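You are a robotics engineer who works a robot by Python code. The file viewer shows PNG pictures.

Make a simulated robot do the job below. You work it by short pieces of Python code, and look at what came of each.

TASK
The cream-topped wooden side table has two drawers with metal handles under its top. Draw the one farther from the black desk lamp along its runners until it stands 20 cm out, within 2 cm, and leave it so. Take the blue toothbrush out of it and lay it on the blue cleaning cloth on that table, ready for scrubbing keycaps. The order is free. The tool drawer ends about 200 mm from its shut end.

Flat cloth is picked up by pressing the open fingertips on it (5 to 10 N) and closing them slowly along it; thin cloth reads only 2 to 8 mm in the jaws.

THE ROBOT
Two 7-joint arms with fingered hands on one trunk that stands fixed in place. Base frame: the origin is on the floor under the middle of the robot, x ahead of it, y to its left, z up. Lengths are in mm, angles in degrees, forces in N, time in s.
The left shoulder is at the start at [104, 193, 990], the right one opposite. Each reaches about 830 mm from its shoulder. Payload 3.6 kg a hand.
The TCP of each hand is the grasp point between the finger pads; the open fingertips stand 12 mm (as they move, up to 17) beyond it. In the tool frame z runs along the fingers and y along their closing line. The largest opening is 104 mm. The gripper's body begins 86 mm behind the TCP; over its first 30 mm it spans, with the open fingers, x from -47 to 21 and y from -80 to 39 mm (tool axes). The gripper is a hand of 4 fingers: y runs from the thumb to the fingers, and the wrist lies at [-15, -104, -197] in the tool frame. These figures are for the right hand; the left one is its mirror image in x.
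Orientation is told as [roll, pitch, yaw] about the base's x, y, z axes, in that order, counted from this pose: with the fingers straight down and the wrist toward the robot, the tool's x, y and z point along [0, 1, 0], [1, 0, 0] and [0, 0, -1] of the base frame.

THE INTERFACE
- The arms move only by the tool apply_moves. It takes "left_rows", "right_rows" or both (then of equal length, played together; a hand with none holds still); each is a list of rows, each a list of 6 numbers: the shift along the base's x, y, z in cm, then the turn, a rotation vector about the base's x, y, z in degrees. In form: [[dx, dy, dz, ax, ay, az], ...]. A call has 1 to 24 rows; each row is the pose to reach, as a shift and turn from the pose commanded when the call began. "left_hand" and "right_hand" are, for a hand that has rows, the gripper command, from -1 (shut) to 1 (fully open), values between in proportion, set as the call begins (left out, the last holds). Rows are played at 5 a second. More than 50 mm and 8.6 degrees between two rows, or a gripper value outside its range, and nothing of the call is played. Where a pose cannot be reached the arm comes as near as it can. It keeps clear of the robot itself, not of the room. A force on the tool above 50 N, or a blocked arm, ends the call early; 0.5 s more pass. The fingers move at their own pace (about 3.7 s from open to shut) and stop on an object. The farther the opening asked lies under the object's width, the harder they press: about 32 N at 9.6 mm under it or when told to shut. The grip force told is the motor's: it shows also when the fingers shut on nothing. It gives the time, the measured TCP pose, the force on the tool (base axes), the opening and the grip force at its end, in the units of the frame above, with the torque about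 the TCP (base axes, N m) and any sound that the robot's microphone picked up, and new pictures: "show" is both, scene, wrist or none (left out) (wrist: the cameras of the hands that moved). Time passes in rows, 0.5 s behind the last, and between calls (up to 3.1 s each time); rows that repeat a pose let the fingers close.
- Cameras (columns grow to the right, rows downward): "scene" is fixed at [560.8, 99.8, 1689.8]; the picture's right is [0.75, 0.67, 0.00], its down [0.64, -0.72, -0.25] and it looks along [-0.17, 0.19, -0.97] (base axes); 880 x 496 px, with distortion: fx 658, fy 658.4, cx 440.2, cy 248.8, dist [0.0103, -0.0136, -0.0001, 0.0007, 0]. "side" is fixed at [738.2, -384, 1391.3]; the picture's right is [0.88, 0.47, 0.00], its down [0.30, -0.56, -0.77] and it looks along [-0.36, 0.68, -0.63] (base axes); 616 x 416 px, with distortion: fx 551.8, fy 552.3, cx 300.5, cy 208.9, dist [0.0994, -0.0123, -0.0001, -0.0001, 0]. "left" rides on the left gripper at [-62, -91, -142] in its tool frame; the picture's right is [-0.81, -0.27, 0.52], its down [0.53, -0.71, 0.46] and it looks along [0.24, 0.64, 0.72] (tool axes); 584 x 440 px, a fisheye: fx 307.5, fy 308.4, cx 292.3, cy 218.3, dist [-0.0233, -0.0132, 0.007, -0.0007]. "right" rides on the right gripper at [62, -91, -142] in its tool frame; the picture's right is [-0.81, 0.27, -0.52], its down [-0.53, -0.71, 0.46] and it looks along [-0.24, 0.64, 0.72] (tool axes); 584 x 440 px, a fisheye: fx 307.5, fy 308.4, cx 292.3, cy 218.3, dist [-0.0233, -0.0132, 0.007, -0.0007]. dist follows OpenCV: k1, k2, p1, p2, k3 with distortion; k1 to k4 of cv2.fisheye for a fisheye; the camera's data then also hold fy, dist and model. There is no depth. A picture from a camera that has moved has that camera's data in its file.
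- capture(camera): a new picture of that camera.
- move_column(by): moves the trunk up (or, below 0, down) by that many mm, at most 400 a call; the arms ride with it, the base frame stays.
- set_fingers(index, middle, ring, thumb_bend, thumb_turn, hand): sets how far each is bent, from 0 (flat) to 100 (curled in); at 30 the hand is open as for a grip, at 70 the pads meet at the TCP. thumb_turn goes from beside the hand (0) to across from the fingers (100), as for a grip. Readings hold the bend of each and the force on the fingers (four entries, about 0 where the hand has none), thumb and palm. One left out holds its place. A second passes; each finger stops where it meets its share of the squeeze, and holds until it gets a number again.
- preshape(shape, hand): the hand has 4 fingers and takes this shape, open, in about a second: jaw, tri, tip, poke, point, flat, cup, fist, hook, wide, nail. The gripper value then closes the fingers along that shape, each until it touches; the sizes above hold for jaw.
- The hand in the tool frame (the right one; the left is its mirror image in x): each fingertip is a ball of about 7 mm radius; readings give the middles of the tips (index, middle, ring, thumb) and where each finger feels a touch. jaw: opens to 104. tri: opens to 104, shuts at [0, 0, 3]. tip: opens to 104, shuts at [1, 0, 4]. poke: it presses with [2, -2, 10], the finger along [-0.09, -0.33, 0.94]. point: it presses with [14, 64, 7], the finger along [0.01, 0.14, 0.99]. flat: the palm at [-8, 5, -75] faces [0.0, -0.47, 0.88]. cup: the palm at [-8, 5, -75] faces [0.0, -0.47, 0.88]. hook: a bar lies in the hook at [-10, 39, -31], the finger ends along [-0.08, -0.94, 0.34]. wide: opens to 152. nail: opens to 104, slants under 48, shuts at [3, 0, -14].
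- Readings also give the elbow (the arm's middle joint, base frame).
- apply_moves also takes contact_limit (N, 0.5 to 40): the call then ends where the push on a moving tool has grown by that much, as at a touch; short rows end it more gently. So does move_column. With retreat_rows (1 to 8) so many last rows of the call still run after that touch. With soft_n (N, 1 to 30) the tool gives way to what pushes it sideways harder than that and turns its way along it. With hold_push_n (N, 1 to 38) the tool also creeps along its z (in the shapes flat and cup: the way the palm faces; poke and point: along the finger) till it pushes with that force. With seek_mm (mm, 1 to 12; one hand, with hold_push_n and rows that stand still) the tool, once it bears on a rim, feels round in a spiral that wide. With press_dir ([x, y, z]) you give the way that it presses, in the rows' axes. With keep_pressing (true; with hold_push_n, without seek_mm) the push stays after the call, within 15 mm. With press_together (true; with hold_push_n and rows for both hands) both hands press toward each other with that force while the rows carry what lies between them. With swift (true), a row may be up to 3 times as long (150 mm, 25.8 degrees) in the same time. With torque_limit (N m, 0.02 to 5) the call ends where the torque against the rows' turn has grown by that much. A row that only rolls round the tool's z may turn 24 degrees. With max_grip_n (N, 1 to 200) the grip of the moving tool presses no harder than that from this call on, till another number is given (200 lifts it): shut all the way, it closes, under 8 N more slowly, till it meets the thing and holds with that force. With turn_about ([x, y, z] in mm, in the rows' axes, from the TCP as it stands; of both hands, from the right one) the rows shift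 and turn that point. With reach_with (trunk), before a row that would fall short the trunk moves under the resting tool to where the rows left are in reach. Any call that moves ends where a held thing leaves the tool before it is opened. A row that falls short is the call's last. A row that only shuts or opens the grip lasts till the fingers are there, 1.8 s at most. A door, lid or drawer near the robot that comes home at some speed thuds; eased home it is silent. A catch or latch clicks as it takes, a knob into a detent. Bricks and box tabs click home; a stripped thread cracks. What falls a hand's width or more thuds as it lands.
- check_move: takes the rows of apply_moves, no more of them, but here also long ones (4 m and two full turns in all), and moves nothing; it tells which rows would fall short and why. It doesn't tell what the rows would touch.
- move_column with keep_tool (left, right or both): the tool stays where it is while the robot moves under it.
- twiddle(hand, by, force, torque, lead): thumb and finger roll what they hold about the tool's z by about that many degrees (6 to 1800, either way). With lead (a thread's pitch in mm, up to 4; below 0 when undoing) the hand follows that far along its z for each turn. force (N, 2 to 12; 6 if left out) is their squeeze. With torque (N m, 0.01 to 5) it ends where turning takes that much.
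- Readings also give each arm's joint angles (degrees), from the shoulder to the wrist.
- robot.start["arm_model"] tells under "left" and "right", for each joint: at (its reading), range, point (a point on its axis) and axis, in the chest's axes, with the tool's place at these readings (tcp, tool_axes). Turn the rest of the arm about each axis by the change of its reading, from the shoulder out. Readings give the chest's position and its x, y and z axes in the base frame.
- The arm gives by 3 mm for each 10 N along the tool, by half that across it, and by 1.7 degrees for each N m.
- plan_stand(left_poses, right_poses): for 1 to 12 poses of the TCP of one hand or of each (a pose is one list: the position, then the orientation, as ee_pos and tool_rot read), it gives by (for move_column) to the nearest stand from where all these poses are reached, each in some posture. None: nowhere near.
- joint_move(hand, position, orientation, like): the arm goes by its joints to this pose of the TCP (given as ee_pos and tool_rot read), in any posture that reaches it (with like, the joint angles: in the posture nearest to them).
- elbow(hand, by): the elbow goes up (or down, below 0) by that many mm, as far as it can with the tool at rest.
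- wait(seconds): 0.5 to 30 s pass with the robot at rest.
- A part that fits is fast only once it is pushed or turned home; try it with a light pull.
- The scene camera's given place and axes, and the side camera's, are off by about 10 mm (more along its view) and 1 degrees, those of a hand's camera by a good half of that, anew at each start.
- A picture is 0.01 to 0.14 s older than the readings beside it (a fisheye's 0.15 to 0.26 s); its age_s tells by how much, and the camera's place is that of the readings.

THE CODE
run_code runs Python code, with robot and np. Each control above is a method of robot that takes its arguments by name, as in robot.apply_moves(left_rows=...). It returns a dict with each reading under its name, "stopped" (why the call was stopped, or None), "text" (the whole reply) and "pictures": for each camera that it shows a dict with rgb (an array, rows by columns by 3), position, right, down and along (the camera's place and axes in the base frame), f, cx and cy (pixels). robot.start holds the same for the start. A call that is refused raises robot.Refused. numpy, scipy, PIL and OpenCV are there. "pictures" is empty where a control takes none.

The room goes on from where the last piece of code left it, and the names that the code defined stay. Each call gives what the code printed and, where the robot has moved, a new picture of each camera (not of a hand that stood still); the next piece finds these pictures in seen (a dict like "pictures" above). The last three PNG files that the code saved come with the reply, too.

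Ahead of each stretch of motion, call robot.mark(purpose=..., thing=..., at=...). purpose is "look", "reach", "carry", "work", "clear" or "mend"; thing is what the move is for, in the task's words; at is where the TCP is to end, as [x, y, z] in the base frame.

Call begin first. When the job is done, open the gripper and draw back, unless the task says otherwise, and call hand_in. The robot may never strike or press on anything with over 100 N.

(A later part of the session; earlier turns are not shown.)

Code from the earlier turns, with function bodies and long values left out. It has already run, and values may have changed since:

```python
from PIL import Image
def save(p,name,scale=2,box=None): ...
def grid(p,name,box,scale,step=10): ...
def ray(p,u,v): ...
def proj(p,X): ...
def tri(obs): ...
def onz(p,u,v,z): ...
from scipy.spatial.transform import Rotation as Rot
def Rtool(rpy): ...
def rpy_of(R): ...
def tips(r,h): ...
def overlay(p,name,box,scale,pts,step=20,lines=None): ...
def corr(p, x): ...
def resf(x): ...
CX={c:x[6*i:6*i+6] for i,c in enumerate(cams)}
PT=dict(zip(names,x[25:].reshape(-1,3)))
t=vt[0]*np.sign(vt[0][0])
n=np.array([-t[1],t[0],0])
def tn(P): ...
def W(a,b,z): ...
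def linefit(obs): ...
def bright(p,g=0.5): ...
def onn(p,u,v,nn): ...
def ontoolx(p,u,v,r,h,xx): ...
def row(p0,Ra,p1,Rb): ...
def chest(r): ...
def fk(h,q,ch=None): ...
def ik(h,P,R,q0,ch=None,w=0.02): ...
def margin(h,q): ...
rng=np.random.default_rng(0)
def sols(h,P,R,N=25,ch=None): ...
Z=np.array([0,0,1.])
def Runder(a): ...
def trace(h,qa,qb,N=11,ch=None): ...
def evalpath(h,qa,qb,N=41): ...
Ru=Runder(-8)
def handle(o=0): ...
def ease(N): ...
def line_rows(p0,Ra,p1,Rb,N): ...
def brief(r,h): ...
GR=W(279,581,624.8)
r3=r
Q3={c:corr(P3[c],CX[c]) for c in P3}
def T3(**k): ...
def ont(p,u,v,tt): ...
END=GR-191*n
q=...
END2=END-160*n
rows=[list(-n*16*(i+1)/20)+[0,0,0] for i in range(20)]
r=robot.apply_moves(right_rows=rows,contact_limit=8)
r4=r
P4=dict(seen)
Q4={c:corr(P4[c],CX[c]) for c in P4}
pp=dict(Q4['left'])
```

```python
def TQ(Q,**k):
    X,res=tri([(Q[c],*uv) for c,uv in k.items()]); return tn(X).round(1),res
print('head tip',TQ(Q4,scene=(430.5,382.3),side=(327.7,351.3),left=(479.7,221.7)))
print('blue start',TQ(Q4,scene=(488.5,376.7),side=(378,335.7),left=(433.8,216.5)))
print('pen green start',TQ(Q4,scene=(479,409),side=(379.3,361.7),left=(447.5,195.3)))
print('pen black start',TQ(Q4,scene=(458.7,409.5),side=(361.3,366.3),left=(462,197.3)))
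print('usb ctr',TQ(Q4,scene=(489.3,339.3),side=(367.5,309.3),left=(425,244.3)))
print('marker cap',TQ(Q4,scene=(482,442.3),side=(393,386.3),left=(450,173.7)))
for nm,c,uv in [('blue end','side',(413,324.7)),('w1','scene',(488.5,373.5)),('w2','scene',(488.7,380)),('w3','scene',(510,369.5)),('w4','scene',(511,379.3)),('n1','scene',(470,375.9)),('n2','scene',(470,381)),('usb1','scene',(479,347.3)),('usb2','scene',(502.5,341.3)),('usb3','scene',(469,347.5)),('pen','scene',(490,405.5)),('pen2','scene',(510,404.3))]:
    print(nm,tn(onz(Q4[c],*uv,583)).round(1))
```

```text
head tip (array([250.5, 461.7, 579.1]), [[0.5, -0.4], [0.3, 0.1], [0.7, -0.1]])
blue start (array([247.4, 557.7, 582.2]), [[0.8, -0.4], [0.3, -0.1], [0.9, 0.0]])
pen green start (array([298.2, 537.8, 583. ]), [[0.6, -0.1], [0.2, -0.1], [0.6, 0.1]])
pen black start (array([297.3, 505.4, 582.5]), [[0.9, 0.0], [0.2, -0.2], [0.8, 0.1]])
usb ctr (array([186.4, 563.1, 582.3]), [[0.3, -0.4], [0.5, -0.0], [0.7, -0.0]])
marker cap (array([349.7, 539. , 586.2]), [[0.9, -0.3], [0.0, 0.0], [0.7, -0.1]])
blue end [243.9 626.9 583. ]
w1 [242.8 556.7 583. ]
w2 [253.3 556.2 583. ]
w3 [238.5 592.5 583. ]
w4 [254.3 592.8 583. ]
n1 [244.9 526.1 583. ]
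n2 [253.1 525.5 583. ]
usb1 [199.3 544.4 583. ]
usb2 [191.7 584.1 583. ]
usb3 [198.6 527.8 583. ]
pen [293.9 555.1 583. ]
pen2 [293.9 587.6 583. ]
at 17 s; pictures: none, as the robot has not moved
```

```python
def Rleft(th,yaw=0):
    th=np.radians(th); z=np.sin(th)*n-np.cos(th)*Z; x=np.cos(th)*n+np.sin(th)*Z; y=np.cross(z,x)
    return Rot.from_euler('z',yaw,degrees=True).as_matrix()@np.array([x,y,z]).T
def boxpts(lo,hi,k=6):
    g=np.stack(np.meshgrid(*[np.linspace(a,b,k) for a,b in zip(lo,hi)]),-1).reshape(-1,3); return g
def sph(c,rad,k=60):
    v=rng.normal(size=(k,3)); v/=np.linalg.norm(v,axis=1)[:,None]; return np.array(c)+rad*v
LH={'hand':boxpts([-24,-45,-86],[47,50,-25],8),'palm':boxpts([-21,-80,-130],[47,39,-86],10),'cam':sph([-64,-96,-148],20,150),'flange':sph([15,-72,-155],42,200),'wrist':sph([15,-104,-197],48,200)}
def boxd(P,lo,hi): return np.linalg.norm(np.maximum(np.maximum(np.array(lo)-P,P-np.array(hi)),0),axis=1).min()
def OB(o): return {'top':([-245,582,687],[790,1225,734]),'wallL':([134,623-o,570],[143,700,653]),'wallR':([400,623-o,570],[409,700,653]),'front':([129,606-o,568],[415,634-o,681])}
def clear(P,R,o=300,parts=LH):
    best=[]
    for k,pts in parts.items():
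        w=tn(P+pts@R.T)
        for ok,(lo,hi) in OB(o).items(): best.append((round(boxd(w,lo,hi),1),k,ok))
    return sorted(best)[:3]
BY=np.degrees(np.arctan2(250.5-246.4,592.6-461.7)); print('brush yaw',BY)
for th,nn in ((22,563),(25,566),(28,568)):
    R=Rleft(th,BY); P=W(247.6,nn,584.5)-R@np.array([-3,0,-14]); print(th,nn,tn(P).round(1),clear(P,R))
Rg=Rleft(25,BY); PG=W(247.6,566,584.5)-Rg@np.array([-3,0,-14])
PL0=np.array(r4['left_ee_pos']); RL0=Rtool(r4['left_tool_rot'])
PPRE=PG+W(0,-20,32)
def bez(C,s):
    C=[np.array(c,float) for c in C]
    while len(C)>1: C=[a+(b-a)*s for a,b in zip(C[:-1],C[1:])]
    return C[0]
def slerp(Ra,Rb,s): return Rot.from_rotvec(Rot.from_matrix(Rb@Ra.T).as_rotvec()*s).as_matrix()@Ra
def sm(x): x=np.clip(x,0,1); return x*x*(3-2*x)
N=18
path=[(bez([PL0,W(130,490,920),W(248,460,770),PPRE],s),slerp(RL0,Rg,sm((i+1)/(N-4)))) for i,s in enumerate(ease(N))]
q=np.array(r4['left_joint angles']); prev=PL0
for P,R in path:
    q,e=ik('left',P,R,q); print(tn(P).round(),round(np.linalg.norm(P-prev)),clear(P,R)[0],q.round(),round(e,1),tn(fk('left',q)[2][3]).round()); prev=P
rowsL=[row(PL0,RL0,P,R) for P,R in path]
print(robot.check_move(left_rows=rowsL+[row(PL0,RL0,PG,Rg),row(PL0,RL0,PG+W(0,-90,40),Rg),row(PL0,RL0,PG+W(0,-90,200),Rg),row(PL0,RL0,W(190,755,770),Rg),row(PL0,RL0,W(190,760,731),Rg)])['text'])
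```

```text
brush yaw 1.7940100940016515
22 563 [247.3 571.  572.6] [(np.float64(5.2), 'palm', 'top'), (np.float64(15.2), 'cam', 'wallL'), (np.float64(16.8), 'flange', 'top')]
25 566 [247.3 574.6 573.1] [(np.float64(6.7), 'palm', 'top'), (np.float64(9.9), 'cam', 'wallL'), (np.float64(16.1), 'hand', 'top')]
28 568 [247.3 577.2 573.5] [(np.float64(4.6), 'cam', 'wallL'), (np.float64(9.7), 'palm', 'top'), (np.float64(15.6), 'hand', 'top')]
[-10. 527. 994.] 4 (np.float64(285.4), 'hand', 'top') [  35.   81.   58.  126.   95. -108.   30.] 0.0 [-276.  440.  966.]
[ -1. 524. 989.] 11 (np.float64(280.9), 'hand', 'top') [  35.   82.   57.  128.   95. -106.   29.] 0.0 [-275.  441.  968.]
[ 15. 520. 980.] 18 (np.float64(272.9), 'hand', 'top') [  34.   82.   55.  130.   94. -102.   29.] 0.0 [-275.  441.  971.]
[ 36. 515. 966.] 25 (np.float64(261.2), 'hand', 'top') [ 32.  84.  52. 133.  93. -97.  29.] 0.0 [-274.  442.  977.]
[ 60. 509. 948.] 31 (np.float64(245.6), 'hand', 'top') [ 30.  86.  49. 136.  90. -91.  29.] 0.0 [-273.  444.  988.]
[ 88. 503. 926.] 36 (np.float64(226.1), 'hand', 'top') [ 26.  90.  45. 139.  86. -83.  30.] 0.0 [-268.  448. 1005.]
[117. 497. 899.] 40 (np.float64(202.7), 'hand', 'top') [ 20.  96.  42. 141.  80. -73.  33.] 0.0 [-257.  454. 1031.]
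[145. 493. 868.] 42 (np.float64(175.9), 'hand', 'top') [ 12. 103.  39. 142.  71. -64.  37.] 0.0 [-236.  464. 1058.]
[171. 492. 834.] 43 (np.float64(146.1), 'hand', 'top') [  2. 110.  39. 142.  61. -57.  42.] 0.0 [-203.  477. 1077.]
[194. 493. 798.] 43 (np.float64(114.1), 'hand', 'top') [ -8. 116.  39. 139.  49. -52.  48.] 0.0 [-168.  492. 1081.]
[213. 498. 761.] 42 (np.float64(81.9), 'hand', 'top') [-17. 121.  40. 136.  39. -50.  52.] 0.0 [-136.  504. 1072.]
[227. 505. 725.] 39 (np.float64(52.2), 'hand', 'top') [-25. 124.  41. 131.  31. -47.  54.] 0.0 [-111.  513. 1056.]
[237. 515. 692.] 36 (np.float64(32.4), 'hand', 'top') [-32. 127.  42. 126.  25. -45.  56.] 0.0 [ -94.  519. 1037.]
[243. 526. 662.] 32 (np.float64(22.1), 'hand', 'top') [-38. 128.  43. 120.  20. -42.  58.] 0.0 [ -82.  522. 1020.]
[246. 537. 638.] 27 (np.float64(12.9), 'hand', 'top') [-42. 130.  44. 116.  17. -40.  59.] 0.0 [ -74.  523. 1004.]
[247. 546. 620.] 20 (np.float64(12.8), 'hand', 'top') [-46. 130.  44. 112.  14. -38.  60.] 0.0 [-70. 523. 993.]
[247. 552. 609.] 13 (np.float64(11.4), 'hand', 'top') [-48. 131.  45. 110.  13. -36.  61.] 0.0 [-68. 523. 985.]
[247. 555. 605.] 4 (np.float64(11.6), 'hand', 'top') [-48. 131.  45. 109.  12. -36.  61.] 0.0 [-67. 523. 983.]
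every row is in reach
left fingertips at the last pose, as now bent (base frame): [[712.0, 358.0, 725.0], [723.0, 369.0, 731.0], [733.0, 379.0, 742.0], [630.0, 442.0, 728.0]]
at 17 s; pictures: scene, side
```

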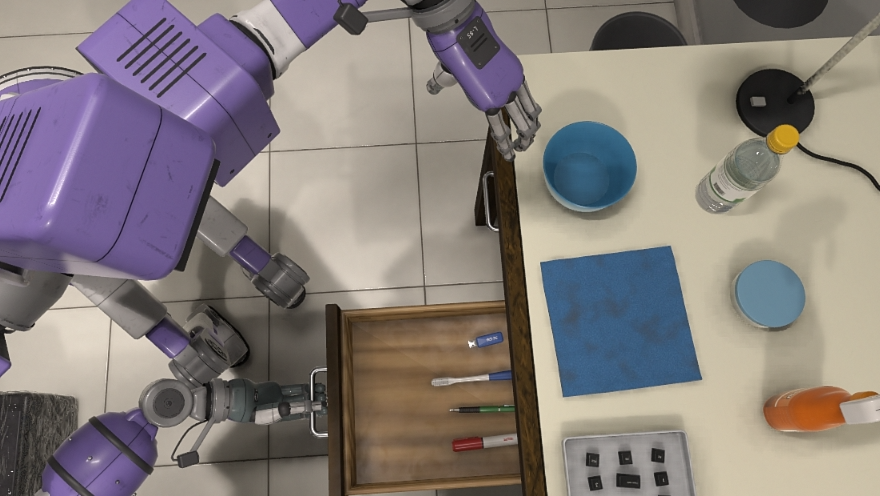

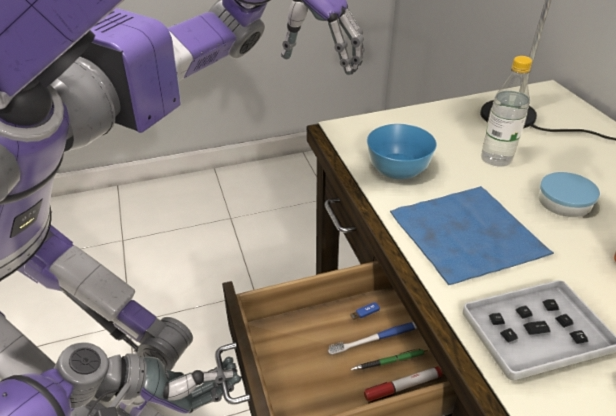

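```python
Rg=Rleft(24,BY); PG=W(247.6,564,584.5)-Rg@np.array([-3,0,-14])
PPRE=PG+W(0,-26,34)
N=17
path=[(bez([PL0,W(130,490,920),W(248,460,770),PPRE],s),slerp(RL0,Rg,sm((i+1)/(N-4)))) for i,s in enumerate(ease(N))]
print(min(clear(P,R)[0] for P,R in path))
robot.mark(purpose='reach',thing='blue toothbrush',at=PG.round().tolist())
r=robot.preshape(shape='nail',hand='left'); brief(r,'left')
r=robot.apply_moves(left_rows=[row(PL0,RL0,P,R) for P,R in path],left_hand=-1+2*26/104)
brief(r,'left'); brief(r,'right'); r5=r
```

```text
(np.float64(16.6), 'hand', 'top')
t 17.9 stopped None
 tn [-13.4 527.6 995.9] rot [0.0, 0.0, 0.1] F(tn) [ 0.4 -0.5  0.2] tq [0.02, -0.04, -0.04] gap 101.4 grip 0.0
 ff [0.1, 0.0, 0.0, 0.1, 0.0, 0.1] tips [[-0.4, 56.1, 2.8], [8.4, -2.7, -43.0], [25.2, -8.0, -50.8], [0.0, -58.9, 2.2]] q [35.5, 80.7, 58.6, 125.7, 94.9, -109.0, 29.5] chest [87.8, 1.4, 1003.6]
  right_touch [[8.1, 9.8, -12.6], None, [-29.2, 7.9, -11.6], None]
t 21.8 stopped None
 tn [247.5 545.4 604.6] rot [23.9, -0.1, -43.3] F(tn) [-0.4 -0.8 -0.5] tq [0.0, 0.01, 0.0] gap 26.8 grip 0.1
 ff [0.0, 0.0, 0.0, 0.0, 0.0, 0.1] tips [[-2.8, 19.9, -14.5], [9.2, -4.6, -46.7], [24.4, -6.2, -55.1], [-2.0, -20.9, -15.3]] q [-46.5, 131.7, 42.7, 110.0, 11.6, -35.9, 64.5] chest [87.9, 1.4, 1002.9]
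  right_touch [[7.4, 11.0, -13.3], None, [-28.5, 8.0, -12.4], None]
  left joints allow a turn about the tool's z of [30.0, -80.0]
t 21.8 stopped None
 tn [279.8 289.7 631.5] rot [178.4, 81.4, 43.2] F(tn) [-1.8  4.1  2.7] tq [-0.02, -0.03, -0.06] gap 0.0 grip 32.7
 ff [5.3, 0.0, 2.3, 0.0, 0.0, 0.0] tips [[7.0, 7.2, 4.4], [-7.8, 1.3, 3.2], [-28.0, 1.9, 0.1], [0.7, 0.4, 1.1]] q [77.5, 47.3, -105.0, 126.5, -36.4, -46.9, -96.1] chest [87.9, 1.4, 1002.9]
  right_touch [[7.4, 11.0, -13.3], None, [-28.5, 8.0, -12.4], None]
  left joints allow a turn about the tool's z of [30.0, -80.0]
at 22 s; pictures: scene, left, side
```

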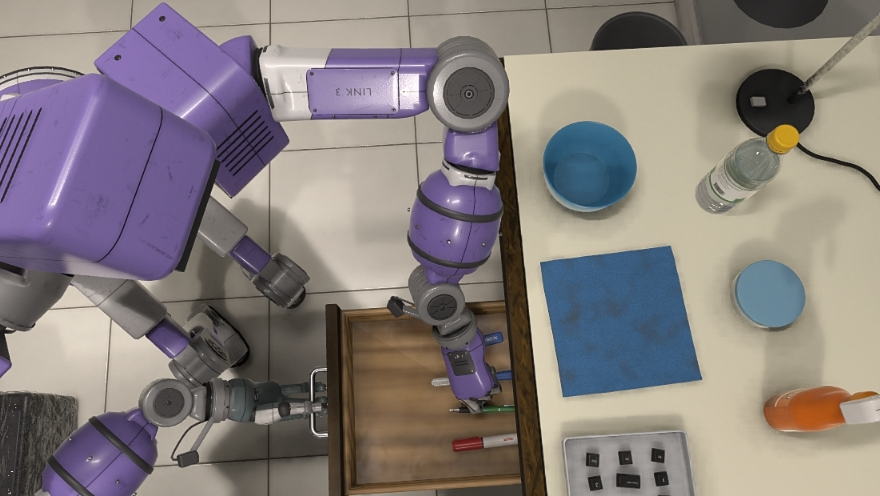

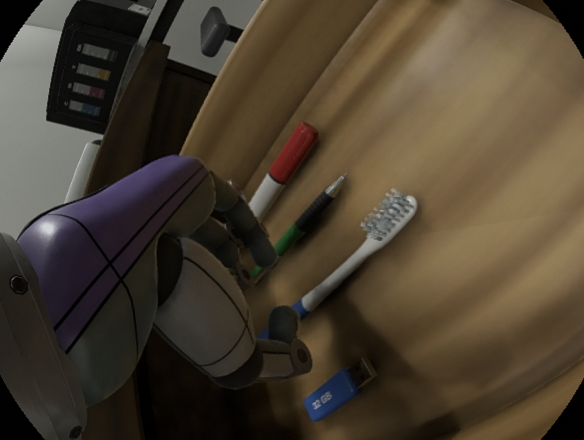

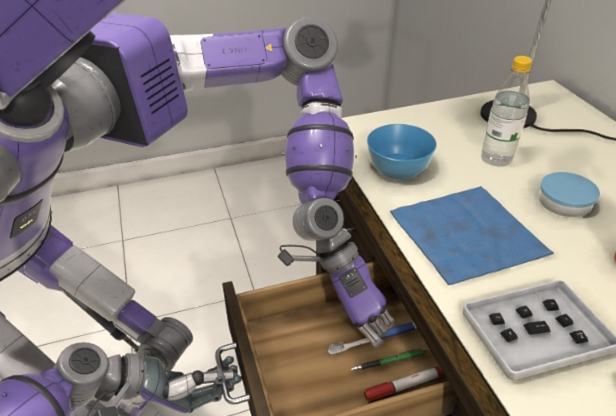

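```python
P5=dict(seen); Q5={c:corr(P5[c],CX[c]) for c in P5}
T5=tips(r5,'left'); print(tn(T5).round(1))
brush=[np.array([W(250.5,461.7,579.1),W(247.4,557.7,582.2),W(245.3,627,582.2)])]
pp=dict(Q5['left']); pp['rgb']=bright(pp,.55)
overlay(pp,'a.png',(200,160,440,430),5,T5,10,brush)
pp=dict(Q5['side']); pp['rgb']=bright(pp,.7)
overlay(pp,'b.png',(270,210,450,390),7,T5,10,brush)
pp=dict(Q5['scene']); pp['rgb']=bright(pp,.7)
overlay(pp,'c.png',(380,270,540,430),8,T5,10,brush)
print('head tip',tn(tri([(Q4['scene'],430.5,382.3),(Q4['side'],327.7,351.3),(Q5['left'],415,197)])[0]))
```

```text
[[267.6 537.6 616.8]
 [243.1 534.8 651. ]
 [241.2 545.2 664.8]
 [226.8 536.7 617.7]]
head tip [251.18266473 461.26543447 580.95853158]
at 22 s; pictures: a.png, b.png, c.png
```

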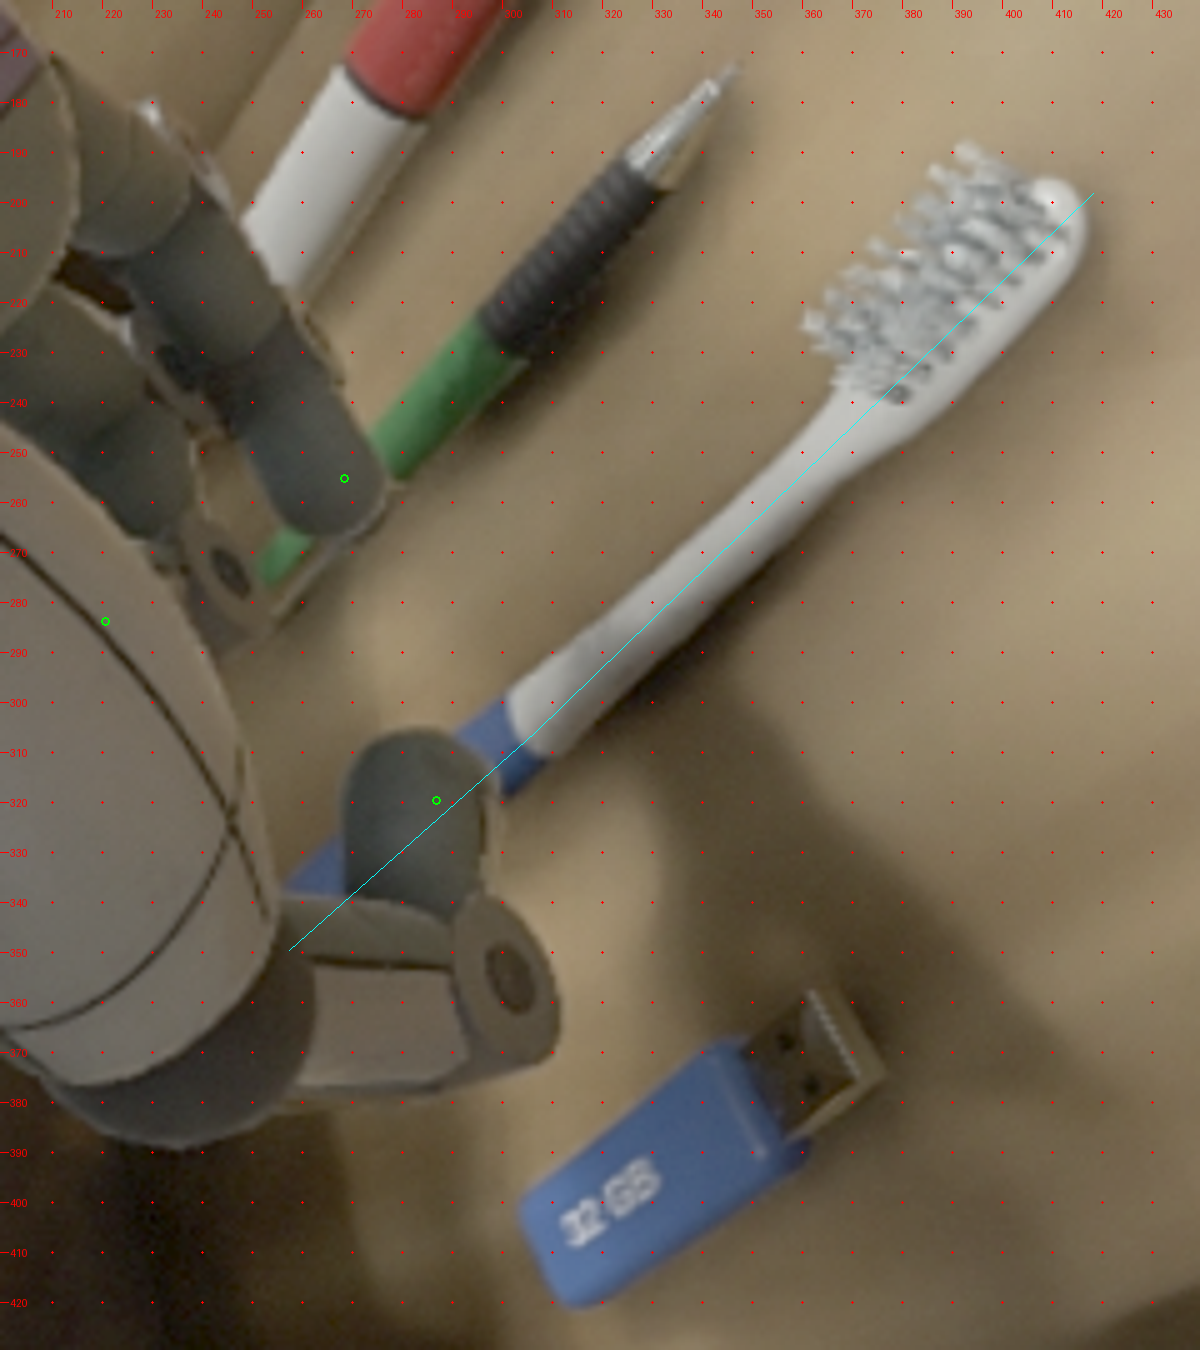

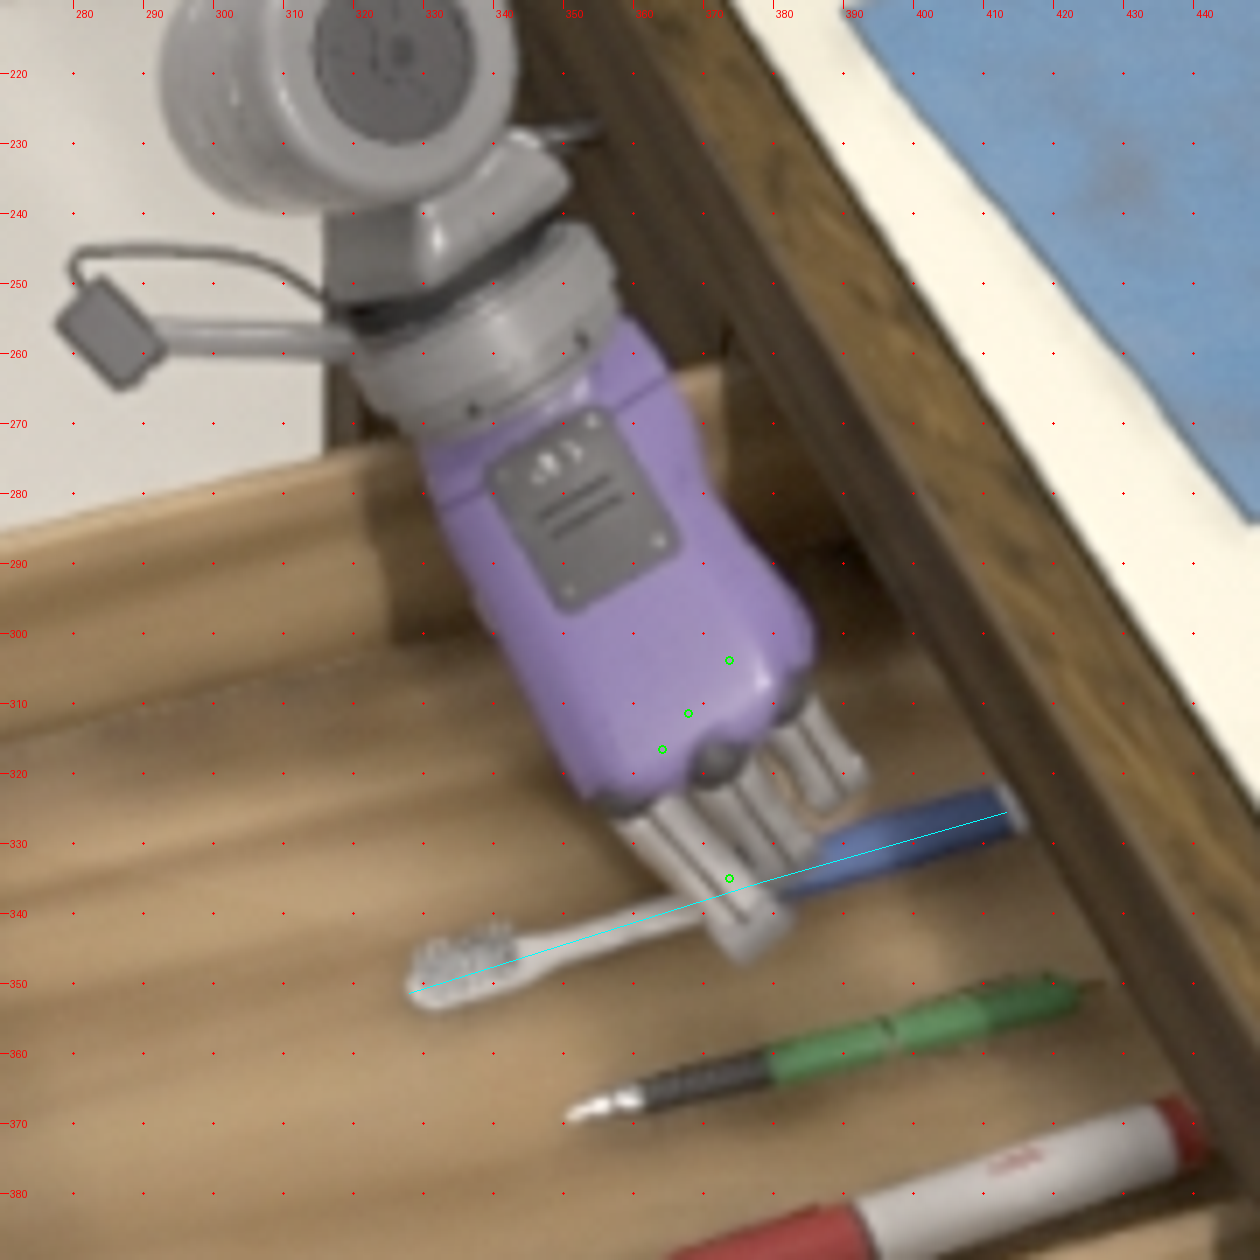

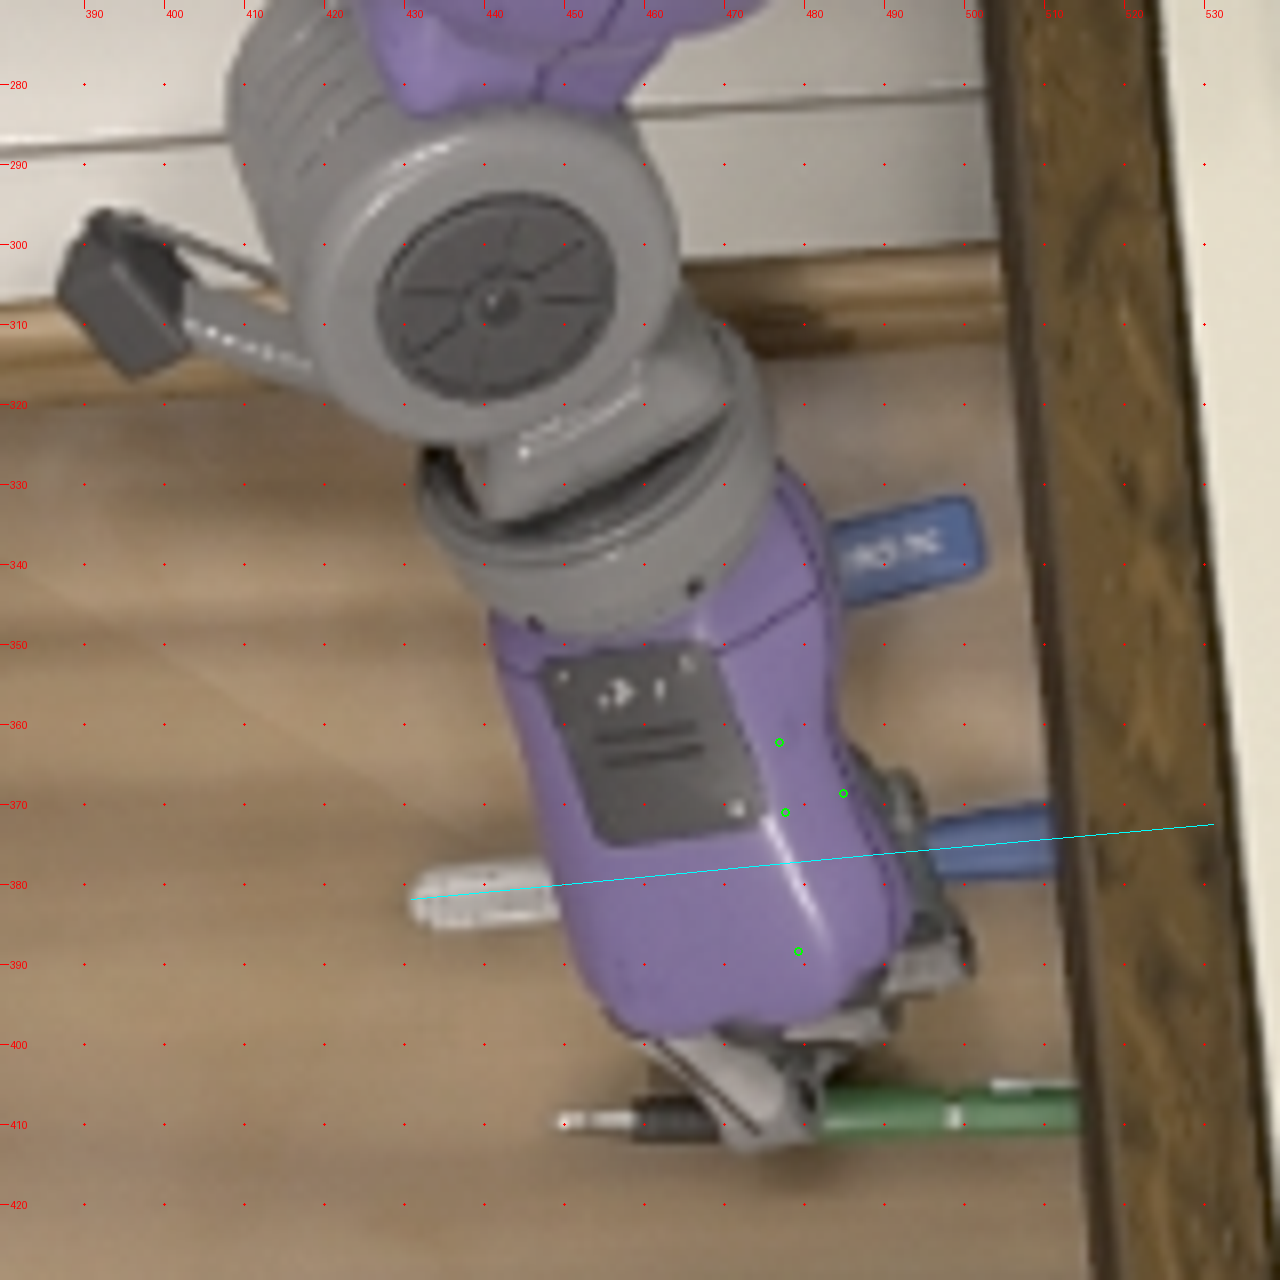

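```python
wp=[(-24,29),(-21,23),(-17,17),(-12,12),(-7,8),(-3,5),(-0.5,3),(0,1),(0,-1),(0,-3),(0,-5)]
rows=[row(PPRE,Rg,PG+W(0,a,b),Rg) for a,b in wp]
r=robot.apply_moves(left_rows=rows,left_hand=-1+2*22.5/104,contact_limit=3)
brief(r,'left'); print(tn(tips(r,'left')).round(1)); r6=r
```

```text
t 24.8 stopped stopped in row 11 (left hand): the force on the tool changed by as much as was asked; the commanded pose now lies on the row's line, as far along as the tool got
 tn [247.3 571.  571.9] rot [23.9, -0.2, -43.3] F(tn) [ 0.8 -0.6  2.8] tq [-0.02, 0.0, -0.02] gap 22.8 grip 0.0
 ff [1.8, 0.0, 0.1, 0.0, 0.0, 0.0] tips [[-2.8, 17.8, -13.9], [9.2, -4.6, -46.7], [24.4, -6.2, -55.1], [-2.6, -18.9, -14.7]] q [-52.5, 132.7, 44.6, 101.0, 7.4, -30.2, 66.3] chest [87.8, 1.3, 1002.8]
  left_touch [[-5.6, 14.1, -7.4], None, None, None]
  right_touch [[7.1, 11.1, -12.6], None, [-30.2, 9.7, -14.6], None]
  left joints allow a turn about the tool's z of [30.0, -70.0]
  stopped in row 11 (left hand) the force on the tool changed by as much as was asked; the commanded pose now lies on the row's line, as far along as the tool got
[[265.3 563.4 583.5]
 [242.8 560.4 618.3]
 [240.9 570.8 632.1]
 [228.6 562.1 584.2]]
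at 25 s; pictures: scene, left, side
```

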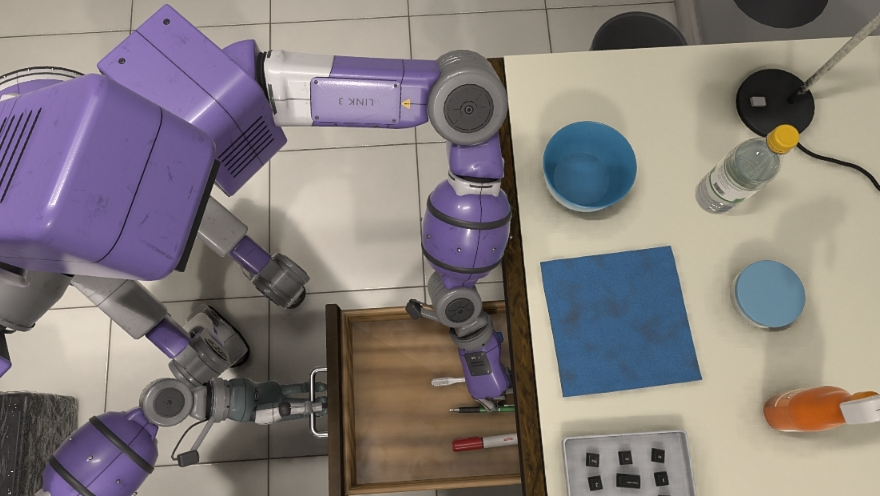

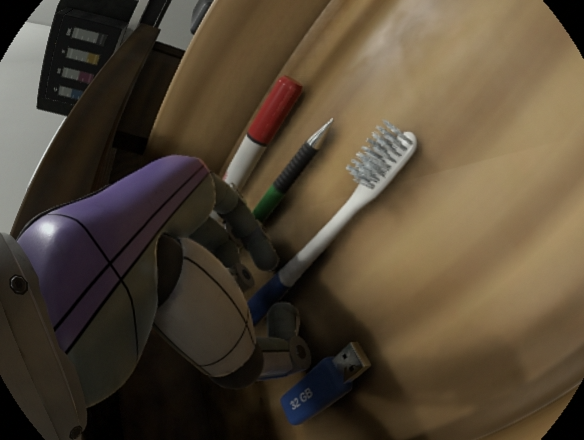

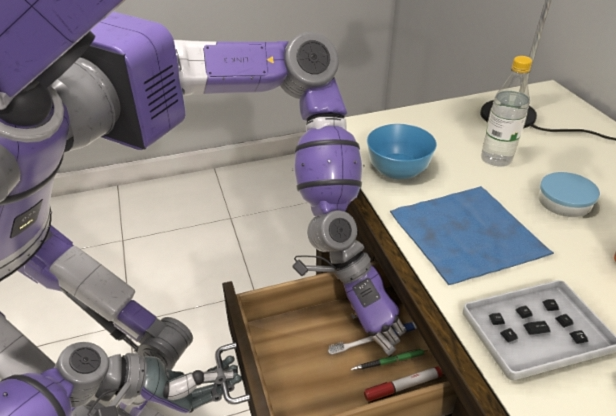

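```python
r=robot.apply_moves(left_rows=[[0]*6]*6,left_hand=-1,max_grip_n=7,hold_push_n=3,press_dir=[0,0,-1])
brief(r,'left'); print(tn(tips(r,'left')).round(1)); r7=r
```

```text
t 27.3 stopped None
 tn [247.  571.4 572.1] rot [24.0, -0.1, -43.4] F(tn) [0.1 0.1 2.5] tq [-0.02, -0.02, 0.02] gap 9.0 grip 6.8
 ff [6.6, 0.1, 0.0, 0.0, 5.7, 0.1] tips [[-3.6, 9.4, -14.1], [8.2, -3.4, -59.2], [25.0, -4.0, -64.4], [-3.0, -12.5, -15.0]] q [-52.4, 132.7, 44.5, 101.0, 7.5, -30.3, 66.3] chest [87.8, 1.3, 1002.9]
  left_mean force [0.36, 0.48, 2.94]
  left_touch [[-1.5, 6.5, -9.2], None, None, [-0.4, -7.9, -9.2]]
  right_mean force [0.97, 2.54, -0.03]
  right_touch [[6.5, 10.9, -13.1], None, [-30.0, 9.1, -13.9], None]
  left joints allow a turn about the tool's z of [30.0, -70.0]
[[256.6 562.7 583.5]
 [244.  554.8 629.5]
 [243.  568.  641.1]
 [234.7 562.2 584.6]]
at 27 s; pictures: scene, left, side
```

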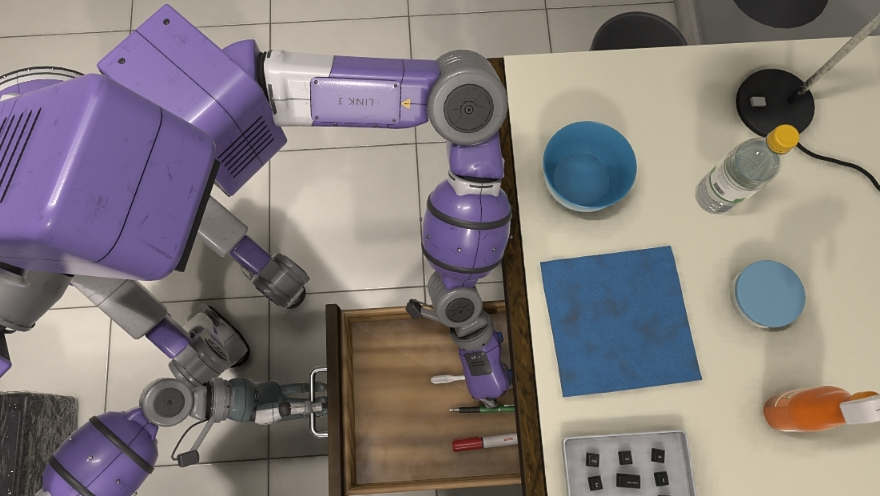

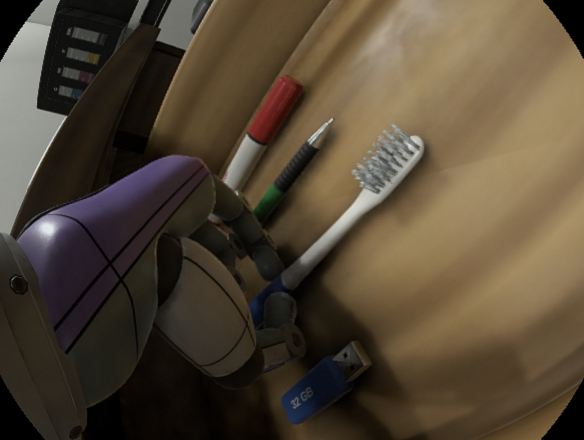

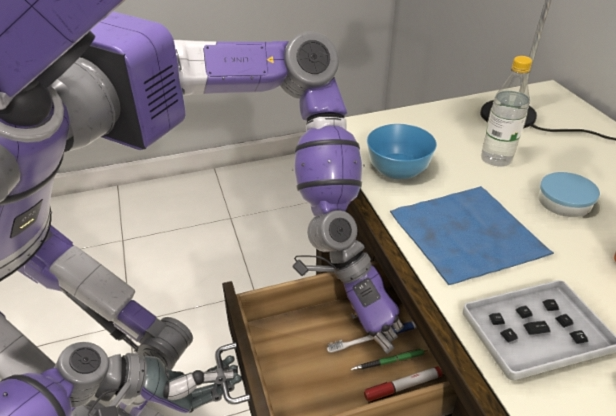

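```python
CL=(PT['A']+PT['B']+PT['C']+PT['D'])/4; print(tn(CL))
robot.mark(purpose='carry',thing='blue toothbrush',at=W(187,755,731).round().tolist())
wp=[(0,4),(-2,10),(-8,17),(-19,23),(-35,28),(-53,33),(-69,39),(-80,46),(-85,54),(-86,58)]
rows=[list(W(-a*0.03,a,b)/10)+[0,0,0] for a,b in wp]
r=robot.apply_moves(left_rows=rows)
brief(r,'left'); print(tn(tips(r,'left')).round(1)); r8=r
```

```text
[187.0615551  737.65394736 734.84167611]
t 29.8 stopped None
 tn [249.8 484.8 631.4] rot [24.0, -0.1, -43.4] F(tn) [-0.5  0.4 -0.5] tq [-0.01, 0.01, 0.01] gap 8.9 grip 2.7
 ff [2.5, 0.0, 0.1, 0.0, 2.5, 0.0] tips [[-3.9, 9.4, -14.1], [8.3, -3.5, -54.3], [25.0, -4.6, -62.2], [-3.0, -12.5, -15.0]] q [-44.9, 133.2, 44.4, 122.1, 13.4, -48.4, 65.9] chest [87.9, 1.3, 1002.9]
  left_touch [[-1.4, 5.2, -10.3], None, None, [-1.5, -7.4, -10.2]]
  right_touch [[7.2, 11.4, -12.8], None, [-30.3, 10.0, -13.8], None]
  left joints allow a turn about the tool's z of [30.0, -60.0]
[[259.4 475.8 642.7]
 [246.6 470.2 684.4]
 [245.1 482.2 698.4]
 [237.5 475.6 643.9]]
at 30 s; pictures: scene, left, side
```

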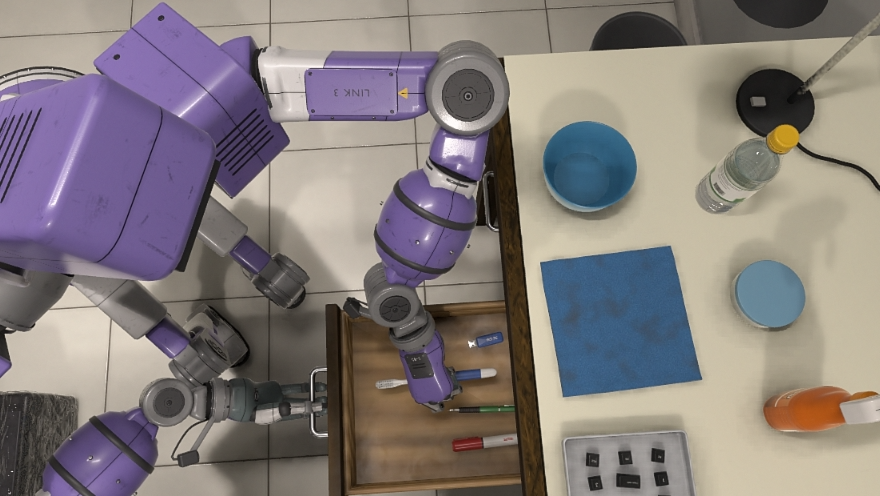

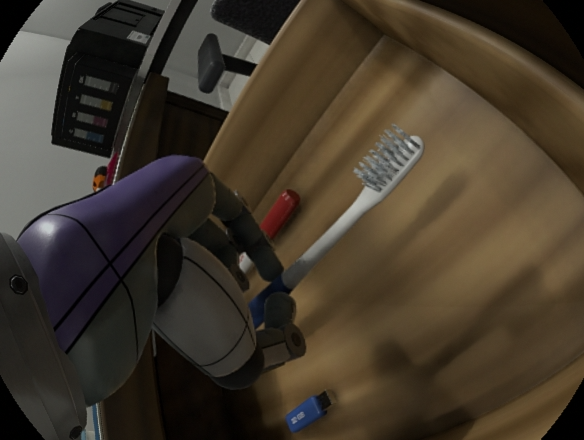

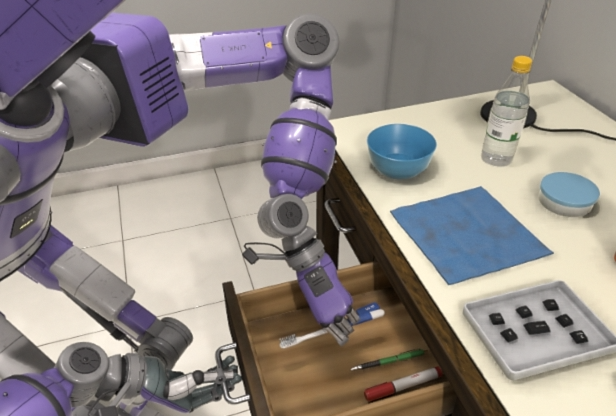

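```python
P8=dict(seen); Q8={c:corr(P8[c],CX[c]) for c in P8}
c=robot.capture(camera='left'); print(c['text'])
a=P8['left']['rgb']; b=c['pictures']['left']['rgb']
Image.fromarray(np.hstack([bright({'rgb':a},.55)[110:400,220:440],bright({'rgb':b},.55)[110:400,220:440]])).resize((1540,1015),Image.BICUBIC).save('a.png')
overlay(Q8['scene'],'b.png',(360,330,530,430),8,None,10)
overlay(Q8['side'],'c.png',(265,280,425,380),8,None,10)
```

```text
taken
at 30 s; pictures: a.png, b.png, c.png
```

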